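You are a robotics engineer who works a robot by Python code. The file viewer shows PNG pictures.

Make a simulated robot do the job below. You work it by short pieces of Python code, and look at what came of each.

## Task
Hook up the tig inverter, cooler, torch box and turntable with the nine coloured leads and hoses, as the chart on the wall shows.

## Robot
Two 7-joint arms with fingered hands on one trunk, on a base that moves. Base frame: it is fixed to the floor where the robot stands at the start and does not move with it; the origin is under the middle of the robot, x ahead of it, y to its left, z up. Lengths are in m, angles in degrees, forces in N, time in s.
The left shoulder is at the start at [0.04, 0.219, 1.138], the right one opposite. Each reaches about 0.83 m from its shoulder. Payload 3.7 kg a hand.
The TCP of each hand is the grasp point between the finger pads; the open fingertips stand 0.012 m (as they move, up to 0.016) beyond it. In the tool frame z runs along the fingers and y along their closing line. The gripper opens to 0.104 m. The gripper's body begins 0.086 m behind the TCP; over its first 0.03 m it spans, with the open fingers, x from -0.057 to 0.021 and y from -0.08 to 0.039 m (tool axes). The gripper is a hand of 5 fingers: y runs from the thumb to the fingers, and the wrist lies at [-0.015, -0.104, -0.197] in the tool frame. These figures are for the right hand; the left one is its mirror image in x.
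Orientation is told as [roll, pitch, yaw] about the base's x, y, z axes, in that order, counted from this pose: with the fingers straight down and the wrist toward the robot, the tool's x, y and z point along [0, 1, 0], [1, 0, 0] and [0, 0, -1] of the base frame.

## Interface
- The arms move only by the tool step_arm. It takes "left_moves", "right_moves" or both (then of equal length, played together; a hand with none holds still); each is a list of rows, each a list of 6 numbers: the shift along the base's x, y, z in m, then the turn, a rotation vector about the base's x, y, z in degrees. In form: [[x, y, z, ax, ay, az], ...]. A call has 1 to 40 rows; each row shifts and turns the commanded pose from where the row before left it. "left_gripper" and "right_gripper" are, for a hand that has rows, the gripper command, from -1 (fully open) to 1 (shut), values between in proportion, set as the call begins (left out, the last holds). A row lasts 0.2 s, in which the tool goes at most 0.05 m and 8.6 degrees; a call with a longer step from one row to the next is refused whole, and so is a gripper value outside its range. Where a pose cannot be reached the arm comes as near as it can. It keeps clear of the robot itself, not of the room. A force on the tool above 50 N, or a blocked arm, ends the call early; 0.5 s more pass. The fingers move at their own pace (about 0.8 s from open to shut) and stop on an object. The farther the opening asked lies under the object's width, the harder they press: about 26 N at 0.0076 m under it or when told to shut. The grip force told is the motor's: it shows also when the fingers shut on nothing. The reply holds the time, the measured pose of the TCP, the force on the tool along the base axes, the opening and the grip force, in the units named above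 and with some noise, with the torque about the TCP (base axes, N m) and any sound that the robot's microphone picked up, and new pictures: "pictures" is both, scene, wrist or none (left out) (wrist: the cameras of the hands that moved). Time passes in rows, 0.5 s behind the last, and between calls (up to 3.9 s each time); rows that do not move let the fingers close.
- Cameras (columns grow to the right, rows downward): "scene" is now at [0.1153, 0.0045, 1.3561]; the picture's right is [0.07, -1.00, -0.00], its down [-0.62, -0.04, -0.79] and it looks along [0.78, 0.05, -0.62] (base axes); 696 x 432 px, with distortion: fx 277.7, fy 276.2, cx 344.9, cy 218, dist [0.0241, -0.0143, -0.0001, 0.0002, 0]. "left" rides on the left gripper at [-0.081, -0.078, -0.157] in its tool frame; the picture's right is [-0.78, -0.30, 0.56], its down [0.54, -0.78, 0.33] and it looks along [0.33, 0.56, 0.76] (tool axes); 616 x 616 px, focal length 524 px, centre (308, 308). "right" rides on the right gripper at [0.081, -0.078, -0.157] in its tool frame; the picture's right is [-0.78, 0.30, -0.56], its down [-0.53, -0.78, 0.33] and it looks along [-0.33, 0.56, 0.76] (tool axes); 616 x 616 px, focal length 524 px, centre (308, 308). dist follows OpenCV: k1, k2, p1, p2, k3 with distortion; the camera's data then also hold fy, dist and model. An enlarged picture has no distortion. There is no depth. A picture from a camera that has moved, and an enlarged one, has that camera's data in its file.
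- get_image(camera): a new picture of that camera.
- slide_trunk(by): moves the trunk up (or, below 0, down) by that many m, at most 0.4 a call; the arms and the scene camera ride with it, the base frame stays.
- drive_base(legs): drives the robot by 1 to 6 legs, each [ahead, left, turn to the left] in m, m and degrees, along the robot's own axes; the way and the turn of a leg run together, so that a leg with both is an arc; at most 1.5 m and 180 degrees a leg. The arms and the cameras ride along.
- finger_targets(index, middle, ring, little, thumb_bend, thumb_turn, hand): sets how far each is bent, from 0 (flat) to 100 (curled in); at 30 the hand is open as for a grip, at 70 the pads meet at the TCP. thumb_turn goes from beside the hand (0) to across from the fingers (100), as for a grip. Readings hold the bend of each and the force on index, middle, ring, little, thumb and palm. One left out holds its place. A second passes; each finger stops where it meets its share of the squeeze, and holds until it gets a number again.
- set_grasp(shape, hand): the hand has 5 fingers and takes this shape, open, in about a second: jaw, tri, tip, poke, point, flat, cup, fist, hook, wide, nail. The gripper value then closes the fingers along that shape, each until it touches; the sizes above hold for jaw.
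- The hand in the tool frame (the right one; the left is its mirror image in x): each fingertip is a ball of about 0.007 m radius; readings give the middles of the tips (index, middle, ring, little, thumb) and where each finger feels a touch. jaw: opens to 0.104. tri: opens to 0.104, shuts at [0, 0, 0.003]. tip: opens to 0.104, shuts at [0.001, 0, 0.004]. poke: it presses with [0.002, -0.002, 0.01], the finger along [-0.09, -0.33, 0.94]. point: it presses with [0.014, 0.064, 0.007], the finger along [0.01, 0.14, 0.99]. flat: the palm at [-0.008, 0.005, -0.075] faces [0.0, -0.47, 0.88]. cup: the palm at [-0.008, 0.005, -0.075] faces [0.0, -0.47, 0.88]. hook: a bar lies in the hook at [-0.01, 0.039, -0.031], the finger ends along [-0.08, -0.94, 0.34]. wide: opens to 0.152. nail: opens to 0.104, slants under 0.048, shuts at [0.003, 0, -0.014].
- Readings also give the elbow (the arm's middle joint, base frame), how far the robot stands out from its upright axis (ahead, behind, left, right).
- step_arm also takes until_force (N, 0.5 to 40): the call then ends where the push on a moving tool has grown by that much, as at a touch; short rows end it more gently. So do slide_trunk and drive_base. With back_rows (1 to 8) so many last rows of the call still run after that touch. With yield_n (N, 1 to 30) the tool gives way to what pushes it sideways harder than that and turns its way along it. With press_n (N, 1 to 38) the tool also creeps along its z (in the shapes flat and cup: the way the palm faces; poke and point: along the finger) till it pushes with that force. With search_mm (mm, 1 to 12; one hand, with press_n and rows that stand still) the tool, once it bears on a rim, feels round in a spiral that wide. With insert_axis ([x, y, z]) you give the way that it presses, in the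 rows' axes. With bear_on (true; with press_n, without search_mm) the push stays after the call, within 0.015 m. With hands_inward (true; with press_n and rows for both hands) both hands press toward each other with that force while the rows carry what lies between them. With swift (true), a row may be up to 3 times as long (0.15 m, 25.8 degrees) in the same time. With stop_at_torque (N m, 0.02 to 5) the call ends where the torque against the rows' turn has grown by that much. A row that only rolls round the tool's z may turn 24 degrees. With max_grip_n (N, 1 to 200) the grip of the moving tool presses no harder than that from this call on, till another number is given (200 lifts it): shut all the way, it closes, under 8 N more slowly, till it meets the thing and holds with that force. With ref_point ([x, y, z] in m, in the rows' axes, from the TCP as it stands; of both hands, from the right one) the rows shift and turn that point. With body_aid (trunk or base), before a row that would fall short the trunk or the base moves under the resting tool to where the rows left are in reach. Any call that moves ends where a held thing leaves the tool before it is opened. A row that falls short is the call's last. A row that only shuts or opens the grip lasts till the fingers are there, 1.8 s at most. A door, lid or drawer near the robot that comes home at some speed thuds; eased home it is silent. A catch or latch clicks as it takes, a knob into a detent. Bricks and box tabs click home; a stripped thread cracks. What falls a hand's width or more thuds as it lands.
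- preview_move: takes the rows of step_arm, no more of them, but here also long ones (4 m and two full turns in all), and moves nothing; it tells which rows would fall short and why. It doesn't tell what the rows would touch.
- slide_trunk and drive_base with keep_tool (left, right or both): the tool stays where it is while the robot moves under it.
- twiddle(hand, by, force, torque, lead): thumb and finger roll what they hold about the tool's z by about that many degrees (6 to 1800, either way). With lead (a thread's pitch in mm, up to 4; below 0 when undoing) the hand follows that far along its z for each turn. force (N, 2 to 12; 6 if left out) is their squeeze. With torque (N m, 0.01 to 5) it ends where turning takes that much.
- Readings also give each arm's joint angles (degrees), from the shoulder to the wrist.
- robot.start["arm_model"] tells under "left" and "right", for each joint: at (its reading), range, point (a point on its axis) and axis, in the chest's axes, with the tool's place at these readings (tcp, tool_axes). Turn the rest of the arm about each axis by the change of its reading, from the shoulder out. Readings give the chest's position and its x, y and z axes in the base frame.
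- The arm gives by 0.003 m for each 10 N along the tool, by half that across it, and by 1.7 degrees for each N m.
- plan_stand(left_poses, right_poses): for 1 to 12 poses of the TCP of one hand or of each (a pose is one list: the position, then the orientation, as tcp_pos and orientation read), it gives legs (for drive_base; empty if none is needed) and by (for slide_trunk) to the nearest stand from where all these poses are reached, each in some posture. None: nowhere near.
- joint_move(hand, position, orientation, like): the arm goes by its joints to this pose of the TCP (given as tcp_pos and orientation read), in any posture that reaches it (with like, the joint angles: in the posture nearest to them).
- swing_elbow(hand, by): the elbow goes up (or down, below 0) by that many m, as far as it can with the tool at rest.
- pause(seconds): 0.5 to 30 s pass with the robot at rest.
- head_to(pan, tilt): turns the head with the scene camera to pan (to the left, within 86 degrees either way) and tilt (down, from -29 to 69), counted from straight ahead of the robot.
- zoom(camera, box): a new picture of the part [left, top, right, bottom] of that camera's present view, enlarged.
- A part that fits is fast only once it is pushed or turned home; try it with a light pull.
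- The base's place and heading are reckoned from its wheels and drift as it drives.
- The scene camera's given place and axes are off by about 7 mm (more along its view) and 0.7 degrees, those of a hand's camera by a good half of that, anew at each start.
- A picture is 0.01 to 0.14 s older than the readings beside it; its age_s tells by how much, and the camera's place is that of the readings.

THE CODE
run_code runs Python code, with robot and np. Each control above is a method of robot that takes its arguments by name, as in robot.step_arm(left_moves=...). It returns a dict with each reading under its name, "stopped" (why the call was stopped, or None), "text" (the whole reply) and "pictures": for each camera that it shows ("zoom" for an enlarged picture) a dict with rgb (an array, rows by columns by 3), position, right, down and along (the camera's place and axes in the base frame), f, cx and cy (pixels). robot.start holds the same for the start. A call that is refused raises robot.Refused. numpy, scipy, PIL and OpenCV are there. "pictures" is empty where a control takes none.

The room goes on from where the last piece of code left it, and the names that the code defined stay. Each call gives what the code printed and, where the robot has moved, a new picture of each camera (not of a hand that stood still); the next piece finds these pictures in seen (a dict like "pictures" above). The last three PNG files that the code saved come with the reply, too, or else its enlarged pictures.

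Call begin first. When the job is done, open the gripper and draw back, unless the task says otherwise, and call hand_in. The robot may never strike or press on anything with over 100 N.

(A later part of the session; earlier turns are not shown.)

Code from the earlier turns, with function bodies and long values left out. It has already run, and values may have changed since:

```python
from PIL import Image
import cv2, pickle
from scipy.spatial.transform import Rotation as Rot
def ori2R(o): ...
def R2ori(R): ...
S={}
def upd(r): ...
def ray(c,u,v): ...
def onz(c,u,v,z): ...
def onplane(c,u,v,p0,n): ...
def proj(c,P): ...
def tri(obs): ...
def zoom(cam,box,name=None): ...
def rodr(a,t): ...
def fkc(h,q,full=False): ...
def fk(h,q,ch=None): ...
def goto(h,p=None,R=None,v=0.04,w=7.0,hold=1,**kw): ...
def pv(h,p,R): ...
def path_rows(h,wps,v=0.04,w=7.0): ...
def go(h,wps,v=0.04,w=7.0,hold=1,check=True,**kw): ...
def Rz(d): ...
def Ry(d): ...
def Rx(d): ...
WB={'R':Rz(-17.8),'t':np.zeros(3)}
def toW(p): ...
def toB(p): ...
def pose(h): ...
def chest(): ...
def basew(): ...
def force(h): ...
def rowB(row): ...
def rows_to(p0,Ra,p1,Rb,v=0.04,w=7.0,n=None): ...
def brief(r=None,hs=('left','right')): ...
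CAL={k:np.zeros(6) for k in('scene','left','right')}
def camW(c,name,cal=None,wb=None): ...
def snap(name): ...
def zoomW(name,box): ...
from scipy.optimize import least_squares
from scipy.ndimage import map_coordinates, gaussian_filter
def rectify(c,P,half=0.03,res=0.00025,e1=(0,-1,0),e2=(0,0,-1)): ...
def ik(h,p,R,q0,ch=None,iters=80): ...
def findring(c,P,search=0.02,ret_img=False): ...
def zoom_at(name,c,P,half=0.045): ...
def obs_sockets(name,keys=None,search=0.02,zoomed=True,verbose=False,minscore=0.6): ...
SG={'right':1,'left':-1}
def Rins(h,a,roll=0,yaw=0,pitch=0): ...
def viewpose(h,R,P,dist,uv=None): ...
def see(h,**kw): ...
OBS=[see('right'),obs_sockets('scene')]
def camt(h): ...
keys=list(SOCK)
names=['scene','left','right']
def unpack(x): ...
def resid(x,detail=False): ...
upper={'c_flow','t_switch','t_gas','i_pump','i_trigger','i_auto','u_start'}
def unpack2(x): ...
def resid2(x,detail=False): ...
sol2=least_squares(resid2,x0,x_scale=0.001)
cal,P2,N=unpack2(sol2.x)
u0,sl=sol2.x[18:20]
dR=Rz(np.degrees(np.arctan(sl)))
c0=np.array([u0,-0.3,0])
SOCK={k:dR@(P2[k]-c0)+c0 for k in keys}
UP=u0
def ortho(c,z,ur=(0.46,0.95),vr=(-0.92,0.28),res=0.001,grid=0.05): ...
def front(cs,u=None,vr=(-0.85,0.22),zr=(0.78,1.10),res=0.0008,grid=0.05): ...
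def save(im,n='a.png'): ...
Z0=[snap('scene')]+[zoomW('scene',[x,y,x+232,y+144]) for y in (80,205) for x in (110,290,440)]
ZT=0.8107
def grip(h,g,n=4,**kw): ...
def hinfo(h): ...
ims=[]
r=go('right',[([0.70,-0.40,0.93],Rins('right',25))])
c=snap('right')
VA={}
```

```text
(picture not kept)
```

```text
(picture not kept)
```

```python
from scipy.spatial import ConvexHull
DIM={'power':np.array([0.012,0.036,0.012,0.0065,0.0045,0.018]),'hose':np.array([0.0085,0.030,0.011,0.005,0.003,0.018]),'sig':np.array([0.010,0.030,0.011,0.005,0.0055,0.012])}
TYPE=dict(black='power',orange='power',red='hose',blue='hose',green='hose',yellow='hose',white='sig',grey='sig',purple='sig')
def unit(v): v=np.array(v,float);return v/np.linalg.norm(v)
def basis(d,ref=None):
    if ref is None: ref=np.array([0,0,1.]) if abs(d[2])<0.9 else np.array([1.,0,0])
    e1=unit(np.cross(ref,d));return e1,np.cross(d,e1)
def profile(D):
    rb,Lb,Lt,rt,rp,Lp=D;ch=0.0011
    return np.array([[-Lb-Lt,rt],[-Lb,rb],[0,rb],[0,rp],[Lp-ch,rp],[Lp,rp-ch]])
PH=np.linspace(0,2*np.pi,96,endpoint=False)
def rings(F,d,D,ref=None):
    e1,e2=basis(d,ref);pr=profile(D);circ=np.cos(PH)[:,None]*e1+np.sin(PH)[:,None]*e2
    return F+pr[:,0,None,None]*d+pr[:,1,None,None]*circ[None]
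def contour(c,F,d,D,step=5,ref=None):
    X=rings(F,d,D,ref).reshape(-1,3);uv=proj(c,X);n=len(PH);hs=[]
    for off in(0,3*n): hs.append((ConvexHull(uv[off:off+3*n]),off))
    out=[]
    rear=proj(c,F-d*(D[1]+D[2]));pxm=c['f']/((F-c['position'])@c['along']);ax=unit(proj(c,F)-rear)
    for j,(hl,off) in enumerate(hs):
        V=hl.vertices+off;oth=hs[1-j][0];acc=0
        for a,b in zip(V,np.roll(V,-1)):
            e=uv[b]-uv[a];L=np.linalg.norm(e)
            if L<1e-9:continue
            nn=np.array([e[1],-e[0]])/L
            while acc<L:
                t=acc/L;p=uv[a]+t*e;acc+=step
                if (oth.equations[:,:2]@p+oth.equations[:,2]).max()<2:continue
                if j==0 and (p-rear)@ax<D[3]*pxm and abs(np.cross(np.r_[ax,0],np.r_[p-rear,0])[2])<D[3]*pxm*0.9:continue
                out.append((a,b,t,nn[0],nn[1],j))
            acc-=L
    return np.array(out)
def cpts(c,X,C):
    a=C[:,0].astype(int);b=C[:,1].astype(int);t=C[:,2:3]
    return proj(c,X[a])*(1-t)+proj(c,X[b])*t
def labimg(c):
    if '_lab' not in c:
        g=np.log(c['rgb'].astype(np.float32)+12);m=g.mean(2,keepdims=True)
        c['_lab']=gaussian_filter(np.concatenate([m,2.0*(g-m)],2),(1.2,1.2,0))
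    return c['_lab']
def edges(c,p,nn,rng):
    L=labimg(c);ts=np.arange(-rng-1,rng+1.01,0.5);P=p[:,None]+ts[None,:,None]*nn[:,None]
    pr=np.stack([map_coordinates(L[...,k],[P[...,1],P[...,0]],order=1,mode='nearest') for k in range(4)],-1)
    g=np.linalg.norm(pr[:,2:]-pr[:,:-2],axis=-1);ts=ts[1:-1]
    gw=g*np.exp(-0.5*(ts/(rng*0.9))**2);i=gw.argmax(1).clip(1,len(ts)-2);k=np.arange(len(p))
    a,b,cc=g[k,i-1],g[k,i],g[k,i+1];off=np.clip(0.5*(a-cc)/np.minimum(a-2*b+cc,-1e-6),-1,1)
    H,W_=L.shape[:2];ok=(p[:,0]>3)&(p[:,0]<W_-4)&(p[:,1]>3)&(p[:,1]<H-4)&(b>0.012)
    return p+nn*(ts[i]+off*0.5)[:,None],np.clip(b/0.05,0,1)*ok
def occl(c,p,caps):
    m=np.ones(len(p),bool)
    for A,B,rad in caps or []:
        for t in np.linspace(0,1,12):
            Q=A+(B-A)*t;z=(Q-c['position'])@c['along']
            if z>0.02: m&=np.linalg.norm(p-proj(c,Q),axis=1)>rad*c['f']/z
    return m
def fitplug(cs,F,d,D,freeD=False,prior=None,caps=None,rngs=(0.004,0.003,0.002,0.001,0.0007,0.0005),draw=True):
    F=np.array(F,float);d=unit(d);D=np.array(D,float);ref=np.array([0,0,1.]) if abs(d[2])<0.8 else np.array([1.,0,0])
    for rg in rngs:
        dat=[]
        for c in cs:
            pxm=c['f']/((F-c['position'])@c['along']);C=contour(c,F,d,D,max(1.5,0.0007*pxm),ref)
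            p=cpts(c,rings(F,d,D,ref).reshape(-1,3),C);q,w=edges(c,p,C[:,3:5],max(2,rg*pxm));w=w*occl(c,p,caps)
            dat.append((c,C,q,w,pxm))
        e1,e2=basis(d,ref)
        def un(x): return F+x[:3],unit(d+e1*x[3]*30+e2*x[4]*30),(D+x[5:] if freeD else D)
        def f(x):
            F2,d2,D2=un(x);X=rings(F2,d2,D2,ref).reshape(-1,3)
            o=[((cpts(c,X,C)-q)*C[:,3:5]).sum(1)*w/pxm for c,C,q,w,pxm in dat]
            s=rg*0.25;o=np.concatenate(o)/s;o=np.sign(o)*np.sqrt(np.log1p(o*o))
            return np.r_[o,x/0.004,prior(F2,d2,D2) if prior else []]
        x=least_squares(f,np.zeros(11 if freeD else 5),x_scale=0.001,max_nfev=25).x
        F,d,D=un(x)
    ims=[];X=rings(F,d,D,ref).reshape(-1,3);st=[]
    for c,C,q,w,pxm in dat:
        p=cpts(c,X,C);e=np.abs(((p-q)*C[:,3:5]).sum(1))/pxm;good=(e<0.00025)&(w>0);st.append((int(good.sum()),int((w>0).sum())))
        im=c['rgb'].copy()
        for pp,gd,ww in zip(p,good,w): cv2.circle(im,(int(round(pp[0])),int(round(pp[1]))),1,(0,255,255) if gd else ((255,0,255) if ww>0 else (120,120,120)),-1)
        ims.append(im)
    return dict(F=F,d=d,D=D,ims=ims,st=st)
def tile(ims,hh=420,n=3):
    ims=[cv2.resize(i,(int(i.shape[1]*hh/i.shape[0]),hh),interpolation=cv2.INTER_AREA) for i in ims]
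    rows=[np.hstack(ims[i:i+n]) for i in range(0,len(ims),n)];W_=max(r_.shape[1] for r_ in rows)
    return np.vstack([np.pad(r_,((0,0),(0,W_-r_.shape[1]),(0,0))) for r_ in rows])
def ontable(F,d,D): return np.array([(F[2]-ZT-D[0])/0.0003,d[2]/0.01])
def init2(c,tip,rear,D,z=None):
    z=ZT+D[0] if z is None else z
    A=onz(c,*tip,z);B=onz(c,*rear,z);d=unit(A-B);return (A+B)/2+d*((D[1]+D[2]-D[5])/2),d
def bestzoom(P,Z):
    return min(Z[1:],key=lambda c:np.linalg.norm((proj(c,P)-[348,217])/[348,217],np.inf))
ims=[]
for k,tip,rear,ty in [('orange1',(45,312),(578,403),'power'),('black2',(138,192),(486,528),'power'),('grey2',(92,270),(497,337),'sig')]:
    F,d=init2(VA[k],tip,rear,DIM[ty])
    f=fitplug([VA[k],bestzoom(F,Z0)],F,d,DIM[ty],freeD=True,prior=ontable);print(k,f['F'],f['d'],f['D']*1000,f['st']);ims+=f['ims']
save(tile(ims,n=2))
```

```text
orange1 [ 0.8553 -0.5935  0.823 ] [ 0.9761  0.2168 -0.0167] [11.9855 38.0135  9.6575  6.7317  4.3057 17.585 ] [(223, 226), (2, 70)]
black2 [ 0.8363 -0.4958  0.8211] [ 0.9066 -0.4217  0.0117] [11.8166 39.1459  8.5133  7.1845  4.23   17.6245] [(185, 205), (8, 79)]
grey2 [ 0.8049 -0.3693  0.8203] [0.9794 0.202  0.0013] [ 8.8773 27.7266  8.6066  4.8788  2.2021 10.4752] [(140, 162), (13, 62)]
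at 115 s; pictures: a.png
```

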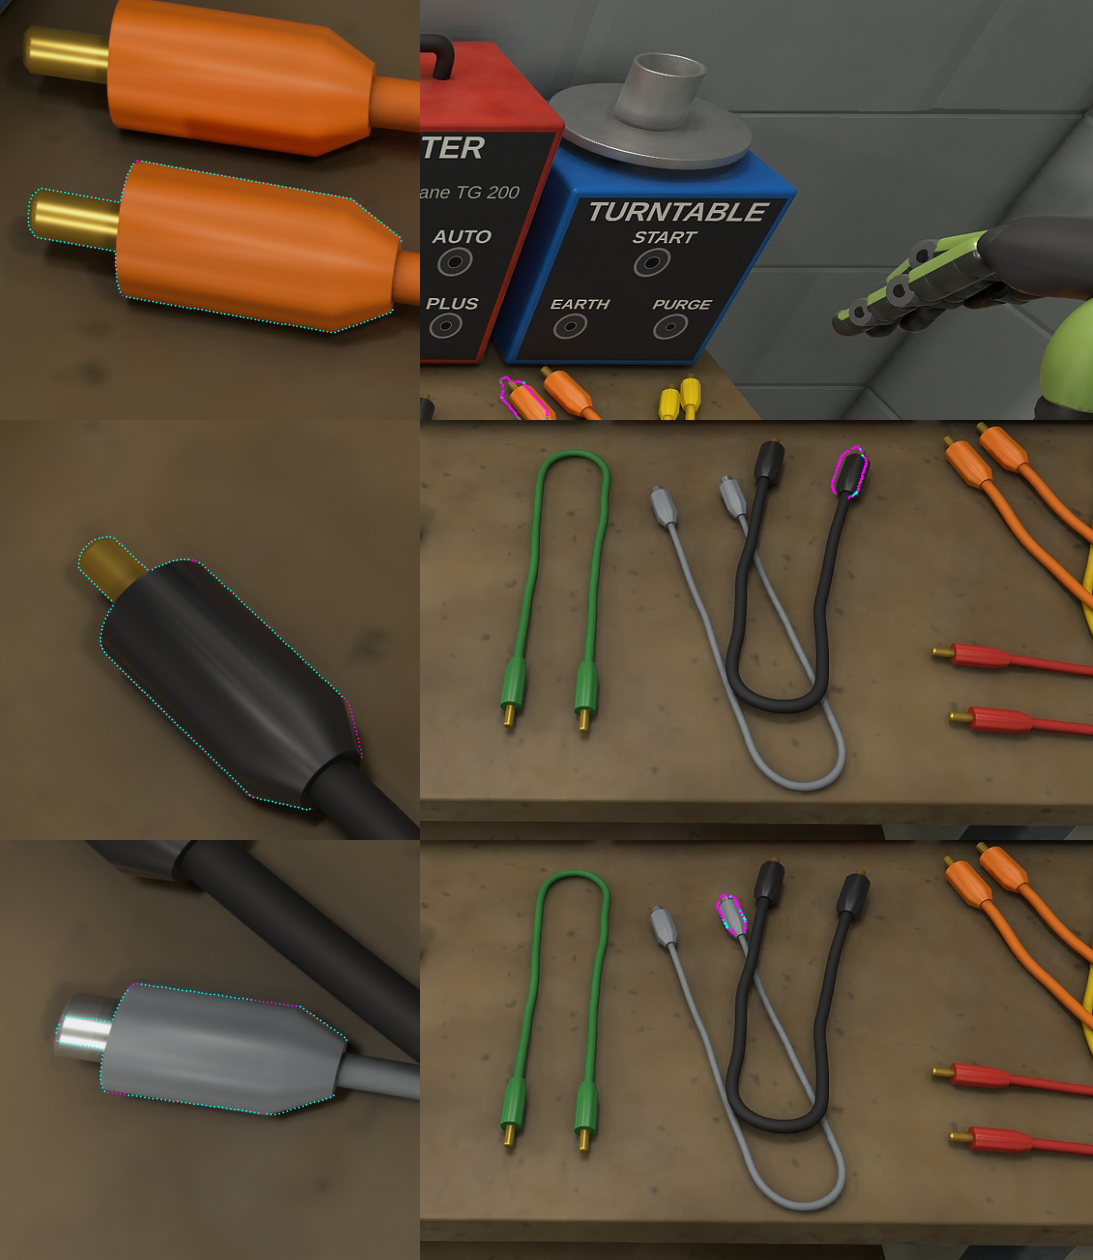

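```python
DIM['power']=np.array([0.012,0.0384,0.0096,0.0068,0.0043,0.018]);DIM['sig']=np.array([0.009,0.028,0.008,0.005,0.005,0.012]);DIM['hose']=np.array([0.008,0.032,0.008,0.0045,0.003,0.018])
op=dict(white1=(151,177,152,240),white2=(216,180,231,240),purple1=(483,445,428,421),purple2=(417,495,358,484),green1=(579,497,582,421),green2=(646,499,650,425),grey1=(730,187,742,248),grey2=(813,168,822,234),black1=(884,100,857,175),black2=(987,122,948,198),orange1=(1098,96,1116,181),orange2=(1148,68,1171,150),yellow1=(1296,101,1264,166),yellow2=(1331,82,1298,146),red1=(980,412,1055,420),red2=(976,481,1048,486))
def dim(k): return DIM[TYPE[k.rstrip('12')]]
PL={};SV={}
for k,(a,b,c_,d_) in op.items():
    A=np.array([0.95-b*0.0008,0.28-a*0.0008,0.82]);B=np.array([0.95-d_*0.0008,0.28-c_*0.0008,0.82]);D=dim(k);d=unit(A-B)
    PL[k]=((A+B)/2+d*((D[1]+D[2]-D[5])/2),d)
r=go('right',[([0.55,-0.62,1.10],Rins('right',25))]);brief(r,'right')
upd(robot.pause(seconds=0.8));c=snap('scene');ims=[]
for k in ['purple1','purple2','green1','green2','grey1','white1','white2']:
    F,d=PL[k];z=zoom_at('scene',c,F-d*0.015,0.04);SV[k]=z
    f=fitplug([z],F,d,dim(k),freeD=True,prior=ontable,rngs=(0.002,0.0015,0.001,0.001,0.0007));print(k,f['F'],f['d'],f['D']*1000,f['st'])
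    uv=proj(z,F-d*0.015).astype(int);ims.append(f['ims'][0][max(0,uv[1]-150):uv[1]+150,max(0,uv[0]-150):uv[0]+150])
save(tile(ims,300,4))
```

```text
right p [ 0.5489 -0.6217  1.1003] ori [ 25.2   0.1 -90. ] F [0.1 0.2 0.4] open 0.0975 ff [0.1, 0.0, 0.1, 0.0, 0.1, 0.1] q [150.8, 67.4, -127.5, 128.8, -103.0, 109.5, -35.3]
purple1 [ 0.5963 -0.0967  0.8203] [-0.4526 -0.8917  0.0047] [ 9.5948 26.5468 10.2283  4.8824  5.2339 10.5111] [(142, 148)]
purple2 [ 0.5551 -0.044   0.8203] [-0.2489 -0.9685  0.0018] [ 9.5625 26.7672 10.1845  4.9833  5.2403 10.4996] [(150, 154)]
green1 [ 0.5713 -0.1833  0.8186] [-0.9984  0.0568  0.0016] [ 7.9151 29.7031  7.1438  6.3868  3.3563 15.8754] [(149, 151)]
green2 [ 0.568  -0.2373  0.8186] [-0.9982  0.0606  0.0013] [ 7.8551 30.2954  8.3719  5.9312  3.354  15.8094] [(154, 154)]
grey1 [ 0.787  -0.3059  0.8202] [ 0.9802  0.1982 -0.0033] [ 9.4878 25.4922 10.441   5.2694  5.1509 10.7368] [(122, 127)]
white1 [0.7956 0.1573 0.8199] [ 0.9984 -0.0558 -0.002 ] [ 9.1767 28.025   8.5735  5.0317  5.5102  9.5687] [(139, 141)]
white2 [0.7923 0.1024 0.8203] [ 0.9805  0.1963 -0.0028] [ 9.5781 24.8798  9.5327  5.3552  5.1738 10.5692] [(110, 125)]
at 125 s; pictures: scene, right, a.png
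```

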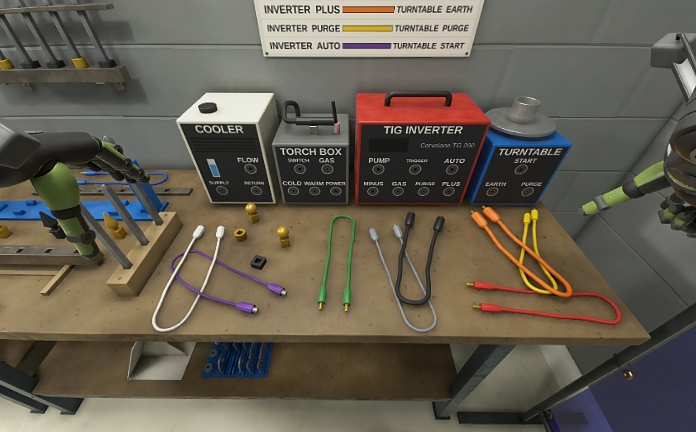

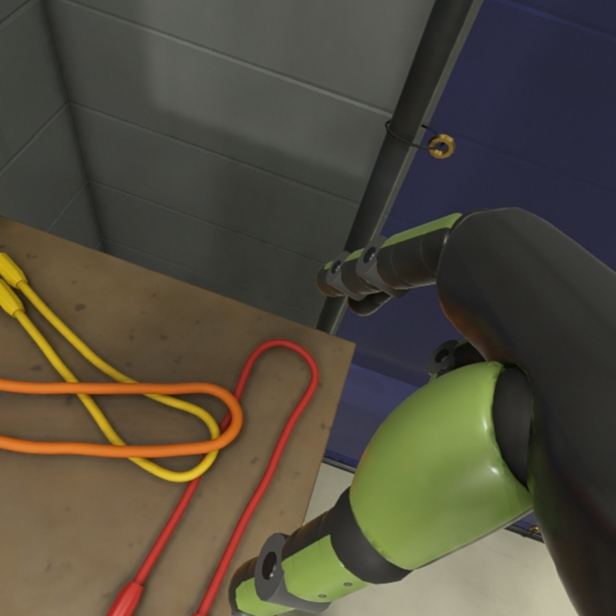

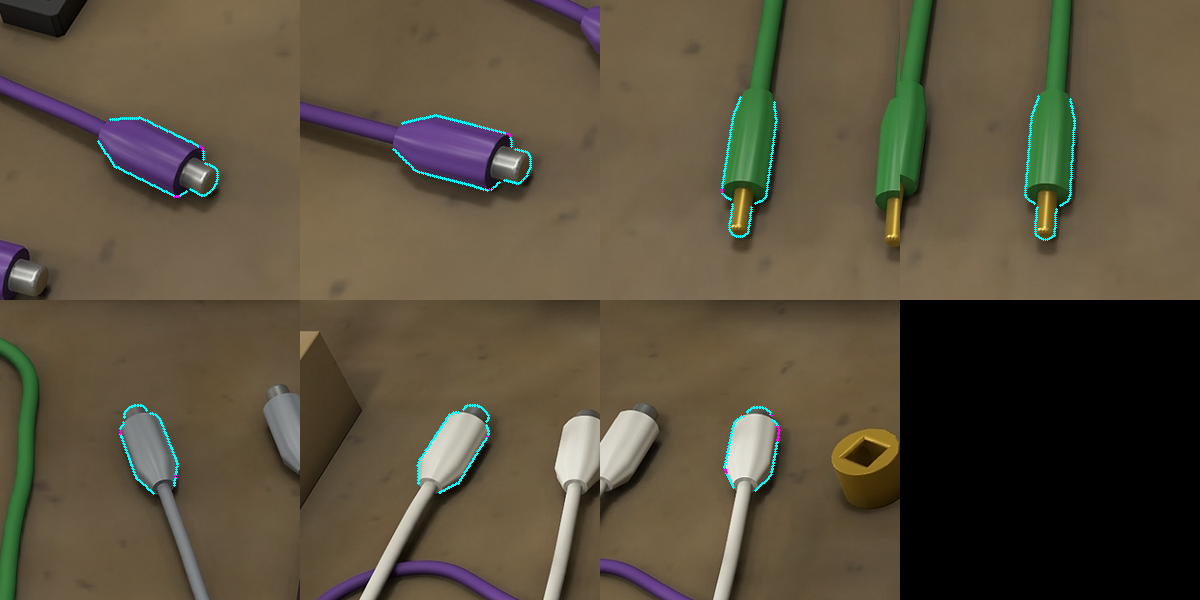

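```python
DIM['power']=np.array([0.0118,0.038,0.010,0.0068,0.0043,0.0177]);DIM['sig']=np.array([0.0094,0.0265,0.010,0.005,0.0052,0.0106]);DIM['hose']=np.array([0.0079,0.030,0.008,0.006,0.0033,0.016])
def handmask(h,uv):
    u,v=uv
    if h=='left':u=616-u
    return (u>290 and 190<v<345) or u>410 and v>170 or (v>345 and u+v>770)
def obs_plugs(name,ks):
    c=snap(name);H,W_=c['rgb'].shape[:2];out=[]
    for k in ks:
        F,d=PL[k];M=F-0.01*d
        if (M-c['position'])@c['along']<0.05:continue
        E=proj(c,np.array([M-0.035*d,M,M+0.03*d]))
        if not((E>8).all() and (E[:,0]<W_-8).all() and (E[:,1]<H-8).all()):continue
        if name!='scene' and any(handmask(name,e) for e in E):continue
        z=zoom_at(name,c,M,0.04);f=fitplug([z],F,d,dim(k),prior=ontable,rngs=(0.005,0.004,0.003,0.002,0.001,0.0007))
        g,n=f['st'][0]
        if g>0.55*n: out.append((name,k,{a:b for a,b in z['raw'].items() if a!='rgb'},proj(z,f['F']-0.01*f['d'])))
        print(name,k,((f['F']-F)*1000).round(1),f['st'],end=' | ')
        if name=='scene' and g>0.55*n:PL[k]=(f['F'],f['d'])
    print();return out
ks=['purple1','purple2','green1','green2','grey1','white1','black2','orange1','orange2','red1','red2','yellow2']
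OP=[obs_plugs('scene',ks)]
save(np.zeros((8,8,3),np.uint8))
```

```text
scene purple1 [-2.4 -1.1  0.4] [(138, 148)] | scene purple2 [-1.3 -2.2  0.5] [(145, 154)] | scene green1 [-0.5  0.6 -1.3] [(151, 154)] | scene green2 [-1.3  0.5 -1.5] [(151, 153)] | scene grey1 [-0.7  0.6  0.2] [(121, 128)] | scene white1 [-0.  -1.3 -0.1] [(91, 143)] | scene black2 [-4.2  2.5  2.5] [(107, 165)] | scene orange1 [-4.   3.2  3.2] [(122, 200)] | scene orange2 [-5.1  3.3  3.2] [(136, 201)] | scene red1 [ 0.8  2.  -1. ] [(135, 180)] | scene red2 [ 0.7  2.4 -1. ] [(97, 180)] | scene yellow2 [ 2.4 -0.4 -1.5] [(72, 117)] |
at 134 s; pictures: a.png
```

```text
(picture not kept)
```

```python
def tryview(h,p,R):
    try: r=go(h,[(p,R)])
    except RuntimeError as e: print(e);return
    upd(robot.pause(seconds=0.8));print(h,S[h+'_joint angles'],toW(S[h+'_elbow']))
    o=obs_plugs(h,ks)
    if o:OP.append(o)
tryview('right',[0.70,-0.50,0.93],Rins('right',30))
tryview('right',[0.50,-0.40,0.95],Rins('right',10,0,20))
tryview('right',[0.52,-0.25,0.95],ori2R([0,0,0]))
tryview('right',[0.62,-0.45,0.95],ori2R([0,10,30]))
tryview('right',[0.50,-0.60,1.05],ori2R([0,0,0]))
tryview('left',[0.50,-0.08,0.97],ori2R([0,0,0]))
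tryview('left',[0.52,-0.15,0.95],Rins('left',20))
tryview('left',[0.68,-0.08,0.96],Rins('left',30))
tryview('left',[0.58,-0.15,0.97],ori2R([0,10,-30]))
save(np.zeros((8,8,3),np.uint8))
```

```text
off target right 0.0052 0.4
right [111.0, 33.1, -125.8, 104.6, -116.6, 90.3, -7.5] [ 0.4497 -0.62    1.2187]
right black2 [ 4.4 -1.6 -1.2] [(143, 212)] | right orange1 [ 4.3  0.4 -0.1] [(217, 219)] | right orange2 [2.8 1.4 0.2] [(218, 221)] | right yellow2 [ 2.6  3.2 -0.2] [(129, 150)] | 
  off target right 0.0047 0.4
right [119.2, 27.2, -115.0, 135.8, -92.0, 100.2, -4.1] [ 0.4483 -0.5893  1.2672]
right red1 [ 2.4  2.3 -0.1] [(80, 149)] | 
right [117.6, 15.6, -110.7, 129.7, -111.8, 78.4, -62.2] [ 0.4684 -0.5272  1.2713]
right green1 [ 1.9  2.2 -0.6] [(154, 158)] | right green2 [1.3 3.1 0.3] [(157, 157)] | 
right [119.6, 54.2, -121.7, 110.8, -87.8, 52.6, -154.8] [ 0.3673 -0.7054  1.2184]
right grey1 [ 2.7 -3.8 -0.7] [(125, 138)] | 
right [143.4, 95.9, -112.4, 132.4, -95.8, 86.8, -143.0] [ 0.1896 -0.7751  1.1187]
right black2 [-2.3 -4.4  0.6] [(150, 193)] | right orange1 [-0.5 -4.6 -1. ] [(168, 184)] | right red1 [ 0.5 -4.5  0.1] [(96, 182)] | right red2 [ 1.6 -2.2 -0.9] [(95, 183)] | 
left hand would fall short: row 3, 4, 5, 6 (row 3: joint 4 at its end (1 is at the shoulder); short by 0.012 m and 0.0 degrees; the last pose is in reach with the trunk moved by -0.1 m; with body_aid the robot looks for a place from which the rows are in reach)
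left hand would fall short: row 3, 4, 5, 6, 7 (row 3: joint 4 at its end (1 is at the shoulder); short by 0.01 m and 3.0 degrees; another posture of the arm reaches the last pose; with body_aid the robot looks for a place from which the rows are in reach)
left [94.9, 25.1, -98.0, 103.2, 57.9, -114.6, 171.8] [0.4842 0.0961 1.1543]

left [105.7, 41.4, -99.3, 117.7, 80.4, -67.1, 49.9] [0.4326 0.1764 1.2042]
left green1 [ 3.4 -0.3 -0. ] [(167, 172)] | left green2 [ 3.4  0.2 -0. ] [(171, 173)] | left grey1 [0.8 1.6 0.2] [(142, 143)] |
at 171 s; pictures: scene, right, left, a.png
```

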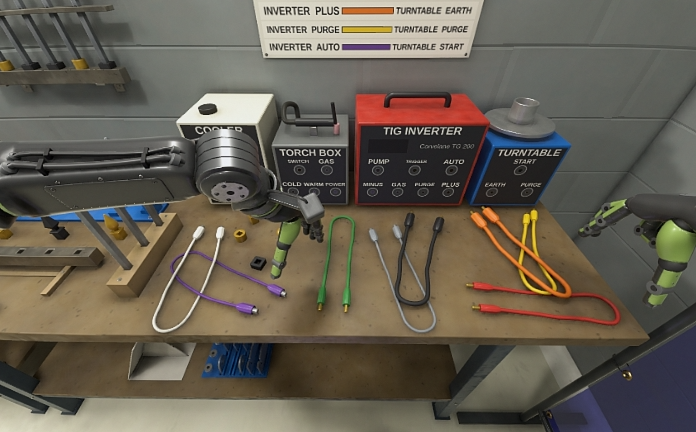

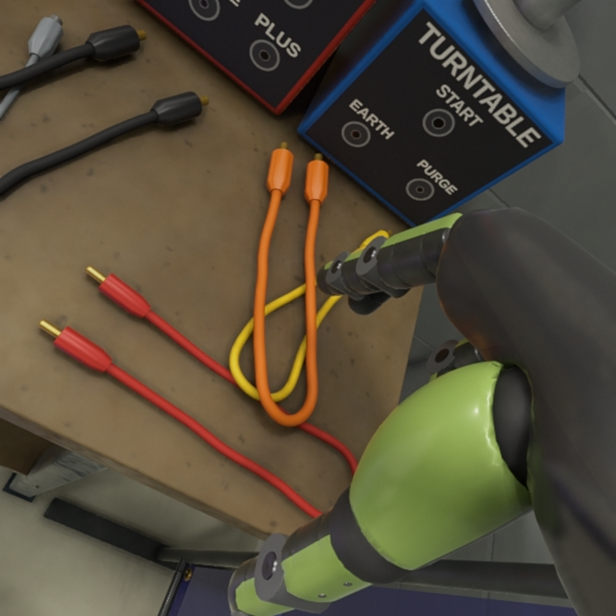

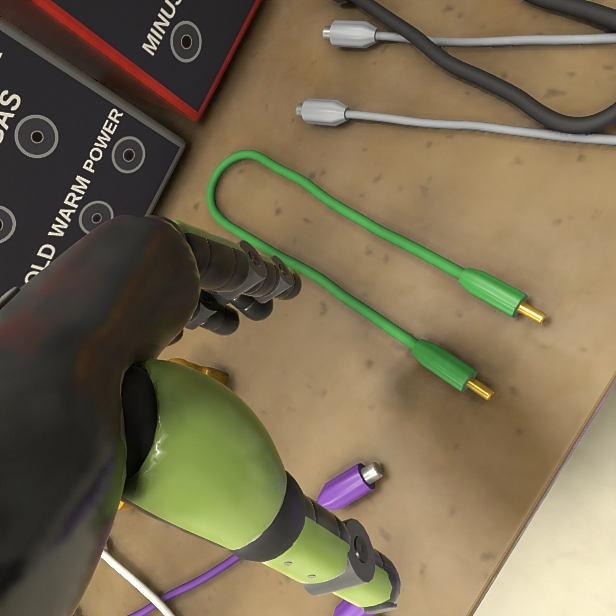

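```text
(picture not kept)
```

```python
ALL=OBS+OP
pk=sorted({o[1] for v in OP for o in v if sum(o[1]==o2[1] for v2 in OP for o2 in v2)>1});print(pk)
ALL=[[o for o in v if o[1] in SOCK or o[1] in pk] for v in ALL];nv=len(ALL)
pre=[[(k,)+ (np.array(raw['position']),np.array([raw['right'],raw['down'],raw['along']]).T,np.array([raw['right'],raw['down'],raw['along']])@ray(raw,*uv)[1]) for name,k,raw,uv in view] for view in ALL]
npk=len(pk)
def unpack3(x):
    cal={n:x[6*i:6*i+6] for i,n in enumerate(names)}
    u0,sl,z0,z1=x[18:22]
    P={k:np.array([u0+sl*(x[22+i]+0.3),x[22+i],z1 if k in upper else z0]) for i,k in enumerate(keys)}
    P.update({k:x[40+3*i:43+3*i] for i,k in enumerate(pk)})
    return cal,P,x[40+3*npk:].reshape(nv,6)
def resid3(x,detail=False):
    cal,P,N=unpack3(x);out=[]
    for j,view in enumerate(pre):
        name=ALL[j][0][0];xx=cal[name]+N[j];Rr=Rot.from_rotvec(xx[3:]).as_matrix();d_=[]
        for k,o,A,dc in view:
            oo=toW(o+A@xx[:3]);d=WB['R']@A@Rr@dc
            d_.append(np.cross(P[k]-oo,d)/(0.00015 if k in SOCK else 0.0004))
        out.append(np.array(d_))
    if detail:return out
    pri=np.concatenate([np.r_[cal[n][:3]/0.005,cal[n][3:]/0.01] for n in names])
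    sg=np.array([[0.0006]*3+[0.0015]*3 if ALL[j][0][0]!='scene' else [0.0003]*3+[0.0005]*3 for j in range(nv)])
    return np.r_[np.concatenate(out).ravel(),pri,(N/sg).ravel()]
x0=np.r_[sol2.x[:18],UP,0,0.8607,0.9357,[SOCK[k][1] for k in keys],np.concatenate([PL[k][0]-0.01*PL[k][1] for k in pk]),np.zeros(6*nv)]
sol3=least_squares(resid3,x0,x_scale=0.001,loss='soft_l1',f_scale=2,max_nfev=30)
cal3,P3,N=unpack3(sol3.x)
for n in names:print(n,cal3[n][:3]*1000,np.degrees(cal3[n][3:]))
print(sol3.x[18:24])
for k in pk:print(k,P3[k],P3[k][2]-dim(k)[0])
for j,D in list(enumerate(resid3(sol3.x,True)))[len(OBS):]:print(ALL[j][0][0],(np.linalg.norm(D,axis=1)*0.4).round(2),(N[j,:3]*1000).round(1),np.degrees(N[j,3:]).round(2))
```

```text
['black2', 'green1', 'green2', 'grey1', 'orange1', 'orange2', 'yellow2']
scene [-3.1492 -0.9041 -4.0112] [-0.4846 -0.2781 -0.1962]
left [-0.2986 -1.468  -3.1549] [ 0.2276  0.0675 -0.09  ]
right [-2.7024 -1.2255  2.2091] [-0.0893  0.1282  0.3691]
[ 0.9108 -0.      0.8603  0.9354  0.1283  0.028 ]
black2 [ 0.8306 -0.4978  0.8136] 0.8017921013670027
green1 [ 0.5873 -0.1826  0.8081] 0.8001725763463047
green2 [ 0.5839 -0.2377  0.8081] 0.8001584309360141
grey1 [ 0.7873 -0.3088  0.8096] 0.8001705286835694
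orange1 [ 0.8508 -0.6083  0.8124] 0.800635131506783
orange2 [ 0.8715 -0.6488  0.8145] 0.8027438568991455
yellow2 [ 0.87   -0.7796  0.8106] 0.8026713799544505
scene [0.05 0.08 0.11 0.04 0.1  0.05 0.06] [-0.  0.  0.] [-0.01 -0.    0.01]
right [0.12 0.09 0.05 0.06] [-0.  -0.2 -0.2] [ 0.03 -0.01  0.  ]
right [0.14 0.05] [0.1 0.3 0. ] [-0.03  0.02 -0.01]
right [0.08] [-0.1  0.1  0. ] [-0.02 -0.01 -0.01]
right [0.12 0.08] [ 0.1 -0.2 -0. ] [0.04 0.03 0.02]
left [0.09 0.12 0.03] [-0.2  0.3  0.1] [-0.03 -0.02  0.02]
at 171 s; pictures: none, as the robot has not moved
```

```python
CAL.update(cal3);SOCK={k:P3[k] for k in keys};UP=sol3.x[18];ZT=0.8002
sc=snap('scene');cr=snap('right');cl=snap('left')
for k in PL:
    F,d=PL[k];o=sc['position'];F=o+(F-o)*(ZT+dim(k)[0]-o[2])/(F[2]-o[2]);d=unit(d*[1,1,0]);PL[k]=(F,d)
ims=[]
for k,hn,hc in [('red1','right',cr),('red2','right',cr),('orange1','right',cr),('green1','left',cl),('green2','left',cl),('grey1','left',cl)]:
    F,d=PL[k];M=F-0.01*d
    cs=[zoom_at(hn,hc,M,0.04),zoom_at('scene',sc,M,0.04)]
    f=fitplug(cs,F,d,dim(k),freeD=True,rngs=(0.004,0.003,0.002,0.002,0.001,0.001,0.0007,0.0005));print(k,f['F'],f['d'],f['D']*1000,f['st']);ims.append(f['ims'][0]);PL[k]=(f['F'],f['d'])
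save(tile(ims,400,3))
```

```text
red1 [ 0.6271 -0.5244  0.8073] [ 0.1323  0.9912 -0.0086] [ 8.4075 30.6975  9.4832  6.4934  3.4381 13.5851] [(159, 179), (157, 179)]
red2 [ 0.571  -0.5195  0.8079] [ 0.0942  0.9955 -0.0074] [ 8.4485 30.2091  9.888   6.3023  3.429  14.0105] [(173, 183), (151, 183)]
orange1 [ 0.86   -0.6047  0.8144] [0.9706 0.2404 0.0146] [11.9805 40.0574 10.565   6.4847  4.2847 17.6193] [(183, 190), (91, 200)]
green1 [ 0.5749 -0.183   0.816 ] [-0.9981  0.0596 -0.0158] [ 8.0454 27.1845 10.1546  5.7219  3.3917 15.7428] [(147, 175), (129, 160)]
green2 [ 0.5722 -0.2372  0.8139] [-0.9981  0.0617  0.0005] [ 7.9936 28.8013  8.4976  6.2073  3.3694 15.8543] [(169, 172), (127, 151)]
grey1 [ 0.7949 -0.3068  0.8115] [ 0.983   0.1699 -0.0702] [ 9.7031 27.2255 10.9393  5.1206  5.4023 11.7642] [(145, 146), (108, 130)]
at 184 s; pictures: a.png
```

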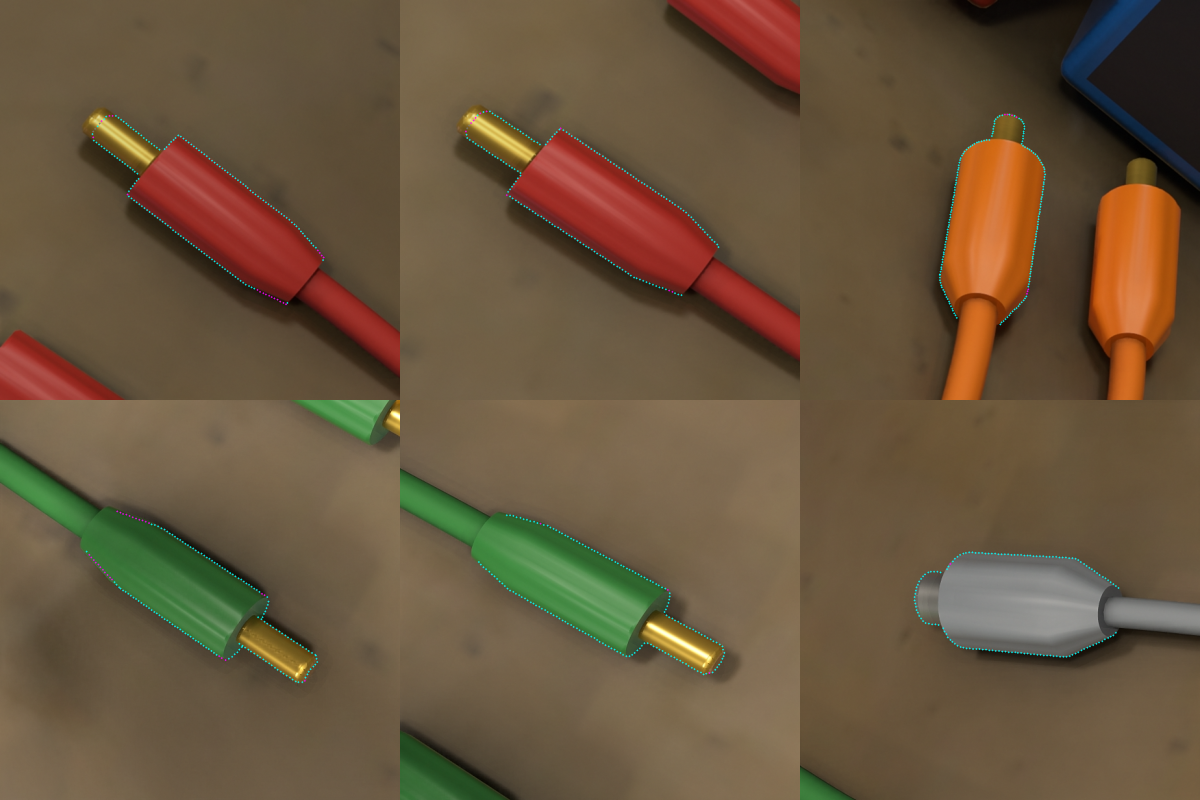

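```python
DIM['power']=np.array([0.0122,0.040,0.010,0.007,0.0044,0.018]);DIM['sig']=np.array([0.0097,0.027,0.0105,0.0051,0.0054,0.011]);DIM['hose']=np.array([0.0083,0.030,0.010,0.0063,0.00345,0.016])
def reloc(ks=('c_supply','c_flow','t_switch','t_power','i_pump','i_auto','u_start','u_purge'),cam='scene',apply=True):
    upd(robot.pause(seconds=0.6))
    o=obs_sockets(cam,keys=ks,search=0.03 if cam=='scene' else 0.012,zoomed=(cam=='scene'))
    if len(o)<2: print('reloc failed',len(o));return
    b=np.array([0.6,-0.3,0])
    def mk(x): R=Rz(np.degrees(x[2]));return dict(R=R@WB['R'],t=R@(WB['t']-b)+b+[x[0],x[1],0])
    def f(x):
        wb=mk(x);e=[]
        for name,k,raw,uv in o:
            oo,d=ray(camW(raw,name,wb=wb),*uv);e.append(np.cross(SOCK[k]-oo,d))
        return np.r_[np.concatenate(e)/0.0003,x/[0.02,0.02,0.02]]
    s=least_squares(f,np.zeros(3),x_scale=0.001,loss='soft_l1')
    if apply:WB.update(mk(s.x))
    print('reloc',len(o),'shift mm',(s.x[:2]*1000).round(1),'deg',round(np.degrees(s.x[2]),2),'res mm',(np.linalg.norm(s.fun[:-3].reshape(-1,3),axis=1)*0.3).round(2),'base',np.round(basew(),3))
def drive_to(u,v,hd=0.0,**kw):
    bu,bv,bh=basew();dd=Rz(-bh)@np.array([u-bu,v-bv,0]);legs=[[float(dd[0]),float(dd[1]),0]]
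    if abs(hd-bh)>1.0: 
        dd=Rz(-hd)@np.array([u-bu,v-bv,0]);legs=[[0,0,float(hd-bh)],[float(dd[0]),float(dd[1]),0]]
    r=upd(robot.drive_base(legs=legs,**kw))
    if r['stopped']:print('STOPPED',r['stopped'])
    return r
def nopic(): save(np.zeros((8,8,3),np.uint8))
r=go('left',[([0.55,0.0,1.12],ori2R([0,0,0])),([0.45,0.2,1.17],ori2R([0,0,35]))]);brief(r,'left')
r=go('right',[([0.52,-0.62,1.12],ori2R([0,0,0]))])
drive_to(0.222,-0.30,0.3)
reloc();brief();print(S['chest position'],S['stands out'])
nopic()
```

```text
Traceback (most recent call last):
  File "code31", line 25, in <module>
    r=go('left',[([0.55,0.0,1.12],ori2R([0,0,0])),([0.45,0.2,1.17],ori2R([0,0,35]))]);brief(r,'left')
  File "code11", line 14, in go
    if not t.startswith('every row'): raise RuntimeError(t.split('\n')[0])
                                      ^^^^^^^^^^^^^^^^^^^^^^^^^^^^^^^^^^^^
RuntimeError: left hand would fall short: row 12 (row 12: joint 1, 6 at its end (1 is at the shoulder); short by 0.022 m and 3.0 degrees; another posture of the arm reaches the last pose; with body_aid the robot looks for a place from which the rows are in reach)
at 186 s; pictures: scene
```

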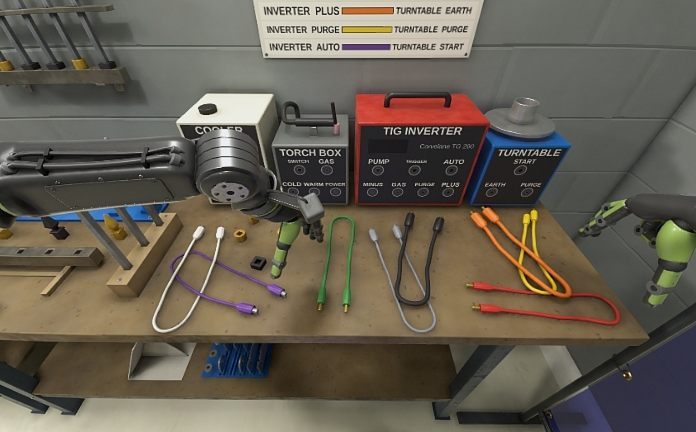

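```python
r=go('left',[([0.55,0.0,1.10],ori2R([0,-10,0])),([0.48,0.2,1.15],ori2R([0,-25,20]))]);brief(r,'left')
r=go('right',[([0.52,-0.62,1.10],ori2R([0,-10,0]))])
drive_to(0.222,-0.30,0.3)
reloc();brief();print(S['chest position'],S['stands out'],toW(S['right_elbow']),toW(S['left_elbow']))
nopic()
```

```text
left p [0.4805 0.1985 1.148 ] ori [  0.2 -24.8  20.1] F [-0.2 -0.6  0.6] open 0.1038 ff [0.0, 0.1, 0.1, 0.0, 0.0, 0.0] q [135.7, 106.2, -85.7, 138.0, 70.7, -90.2, 43.3]
reloc 8 shift mm [ 1.3 -0.6] deg -0.02 res mm [0.11 0.02 0.04 0.05 0.02 0.06 0.06 0.04] base [ 0.225 -0.3    0.074]
left p [0.5533 0.1373 1.1494] ori [  0.1 -24.8  20.1] F [ 0.  -0.2  0.5] open 0.1038 ff [0.0, 0.0, 0.0, 0.1, 0.1, 0.1] q [135.7, 106.1, -85.7, 138.1, 70.7, -90.3, 43.4]
right p [ 0.5921 -0.682   1.0979] ori [  0.2 -10.2  -0.2] F [ 0.2 -0.6  0.2] open 0.0975 ff [0.0, 0.1, 0.0, 0.0, 0.0, 0.1] q [145.1, 98.0, -107.7, 129.9, -97.2, 83.3, -147.1]
[0.3037, -0.2232, 1.1358] [0.441, 0.362, 0.595, 0.603] [ 0.2543 -0.8358  1.1087] [0.2158 0.2297 1.0875]
at 196 s; pictures: scene, right, left, a.png
```

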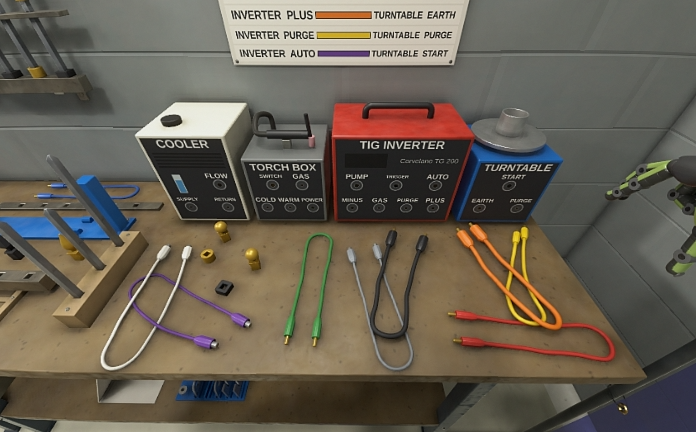

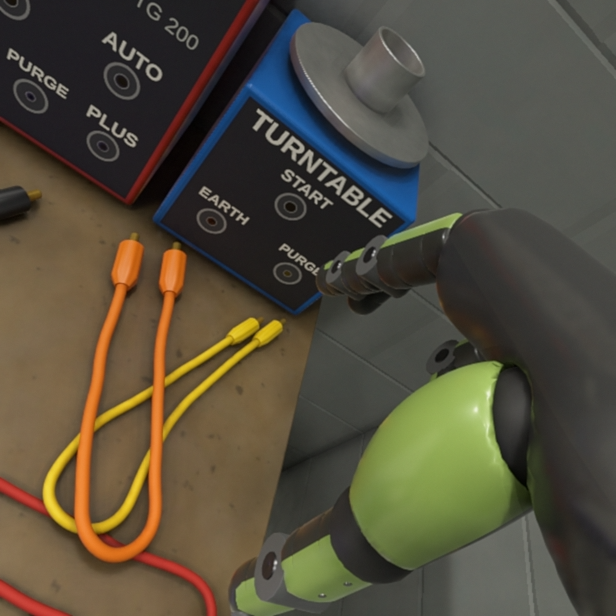

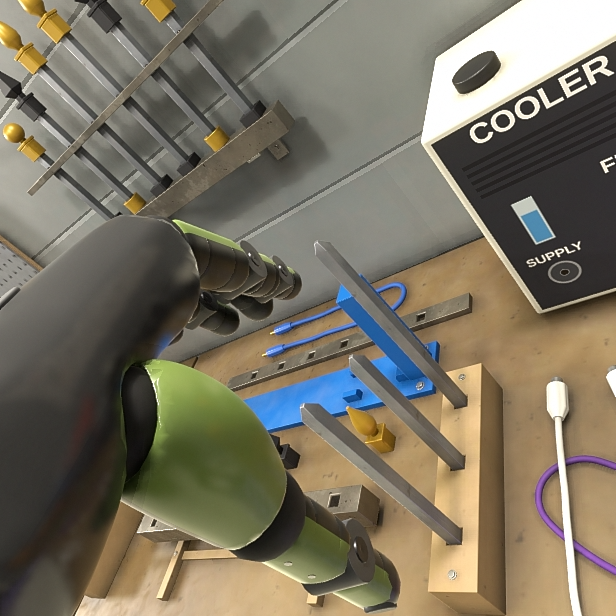

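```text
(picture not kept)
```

```python
def gcmd(op): return float(np.clip(1-op/0.052,-1,1))
def yawof(d): return np.degrees(np.arctan2(d[1],d[0]))
def grasp_pose(h,F,d,a,s,zt,roll=0):
    R=Rins(h,a,roll,yawof(d));dh=unit(d*[1,1,0]);p=F-dh*s;p=np.array([p[0],p[1],ZT+zt]);return p,R
def fingercaps(h):
    p,R=pose(h);T=np.array(S[h+'_fingertips']);s=SG[h];caps=[]
    n=2 if S[h+'_shape']=='tri' else 1
    for i in range(n): caps.append((p+R@T[i],p+R@(T[i]+[0,0.016,-0.035]),0.0095))
    caps.append((p+R@T[4],p+R@(T[4]+[0,-0.012,-0.035]),0.011))
    return caps
def locate(h,k,cams=None,rngs=(0.005,0.004,0.003,0.002,0.001,0.0007),table=True):
    F,d=PL[k];cs=[]
    for n in cams or [h]:
        c=snap(n);cs.append(zoom_at(n,c,F-0.012*d,0.042))
    pr=(lambda F,d,D: np.array([(F[2]-ZT-D[0]-0.0003)/0.0005,d[2]/0.03])) if table else None
    f=fitplug(cs,F,d,dim(k),prior=pr,rngs=rngs)
    print('locate',k,f['F'],'yaw %.1f pitch %.1f'%(yawof(f['d']),np.degrees(np.arcsin(f['d'][2]))),'moved',((f['F']-F)*1000).round(1),f['st']);PL[k]=(f['F'],f['d']);return f
def fine(h,p,R=None,n=2,tol=0.0008):
    for i in range(n):
        if np.linalg.norm(pose(h)[0]-p)<tol:break
        r=go(h,[(p,R)],v=0.01,hold=2,check=False)
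h='right';k='orange1'
F,d=PL[k];p,R=grasp_pose(h,F,d,35,0.027,0.0162)
r=go(h,[([0.72,-0.62,0.98],Rins(h,35,0,14)),(p+[-0.01,0,0.05],R)],right_gripper=gcmd(0.036));brief(r,h);print(toW(S['right_elbow']))
upd(robot.pause(seconds=0.6))
f=locate(h,k);save(f['ims'][0])
```

```text
right p [ 0.8233 -0.6106  0.867 ] ori [ 35.    0.2 -76.2] F [-0.9  0.6  0. ] open 0.0359 ff [0.1, 0.0, 0.0, 0.0, 0.1, 0.0] q [97.5, 44.5, -123.4, 98.1, -140.8, 71.9, -17.9]
[ 0.4988 -0.7256  1.1605]
locate orange1 [ 0.8604 -0.606   0.8114] yaw 13.0 pitch 0.3 moved [ 0.5 -1.3 -3. ] [(182, 218)]
at 204 s; pictures: scene, right, a.png
```

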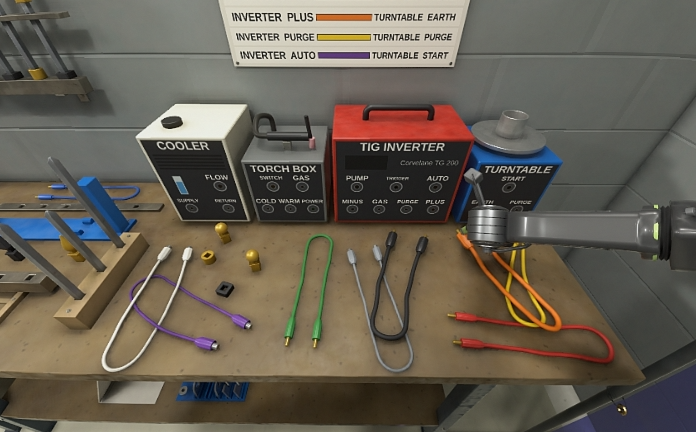

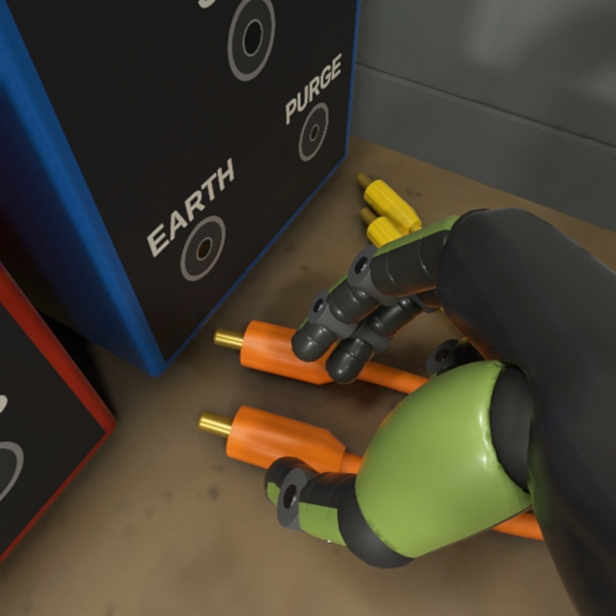

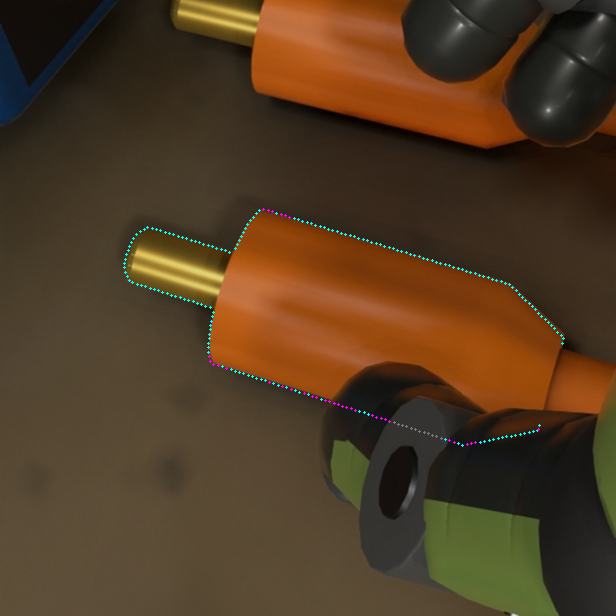

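```python
F,d=PL[k];p,R=grasp_pose(h,F,d,35,0.027,0.0162)
r=go(h,[(p+[0,0,0.025],R)],v=0.015,right_gripper=gcmd(0.032));fine(h,p+[0,0,0.025],R)
r=go(h,[(p,R)],v=0.004,until_force=4,hold=2);brief(r,h);print(p)
r=grip(h,1,6,max_grip_n=20);brief(r,h);hinfo(h)
im1=snap(h)['rgb']
r=go(h,[(pose(h)[0]+[-0.015,0,0.045],None)],v=0.008,hold=3);brief(r,h);hinfo(h)
save(im1)
```

```text
right p [ 0.8318 -0.6121  0.8162] ori [ 34.9  -0.2 -76.9] F [0.5 0.2 2.3] open 0.0328 ff [0.0, 2.3, 0.0, 0.0, 0.0, 0.0] q [90.4, 40.8, -123.7, 90.9, -144.6, 68.8, -14.3]
[ 0.8341 -0.6121  0.8164]
right p [ 0.8322 -0.6128  0.8157] ori [ 34.9  -0.2 -76.9] F [ 0.5 -0.3  2.7] open 0.0166 ff [9.2, 9.5, 0.0, 0.0, 18.1, 0.0] q [90.4, 40.8, -123.7, 90.9, -144.6, 68.8, -14.3]
tri open 0.0166 bend [64.0, 64.0, 100.0, 100.0, 63.0, 100.0] tips [[0.0096, 0.0141, 0.0046], [-0.0094, 0.0161, 0.004], [-0.0248, -0.0075, -0.063], [-0.0363, -0.0068, -0.0679], [-0.0004, -0.0163, 0.0027]] ff [9.2, 9.5, 0.0, 0.0, 18.1, 0.0]
right p [ 0.8178 -0.6138  0.8596] ori [ 34.9  -0.1 -76.9] F [ 0.7 -0.3 -0.3] open 0.0164 ff [8.3, 8.7, 0.0, 0.0, 17.7, 0.0] q [96.0, 45.1, -122.6, 98.9, -142.1, 73.4, -17.1]
tri open 0.0164 bend [65.0, 64.0, 100.0, 100.0, 63.0, 100.0] tips [[0.0078, 0.0136, 0.0043], [-0.0094, 0.0161, 0.004], [-0.0247, -0.005, -0.0663], [-0.0366, -0.0051, -0.0699], [-0.0005, -0.0162, 0.0032]] ff [8.3, 8.7, 0.0, 0.0, 17.7, 0.0]
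at 212 s; pictures: scene, right, a.png
```

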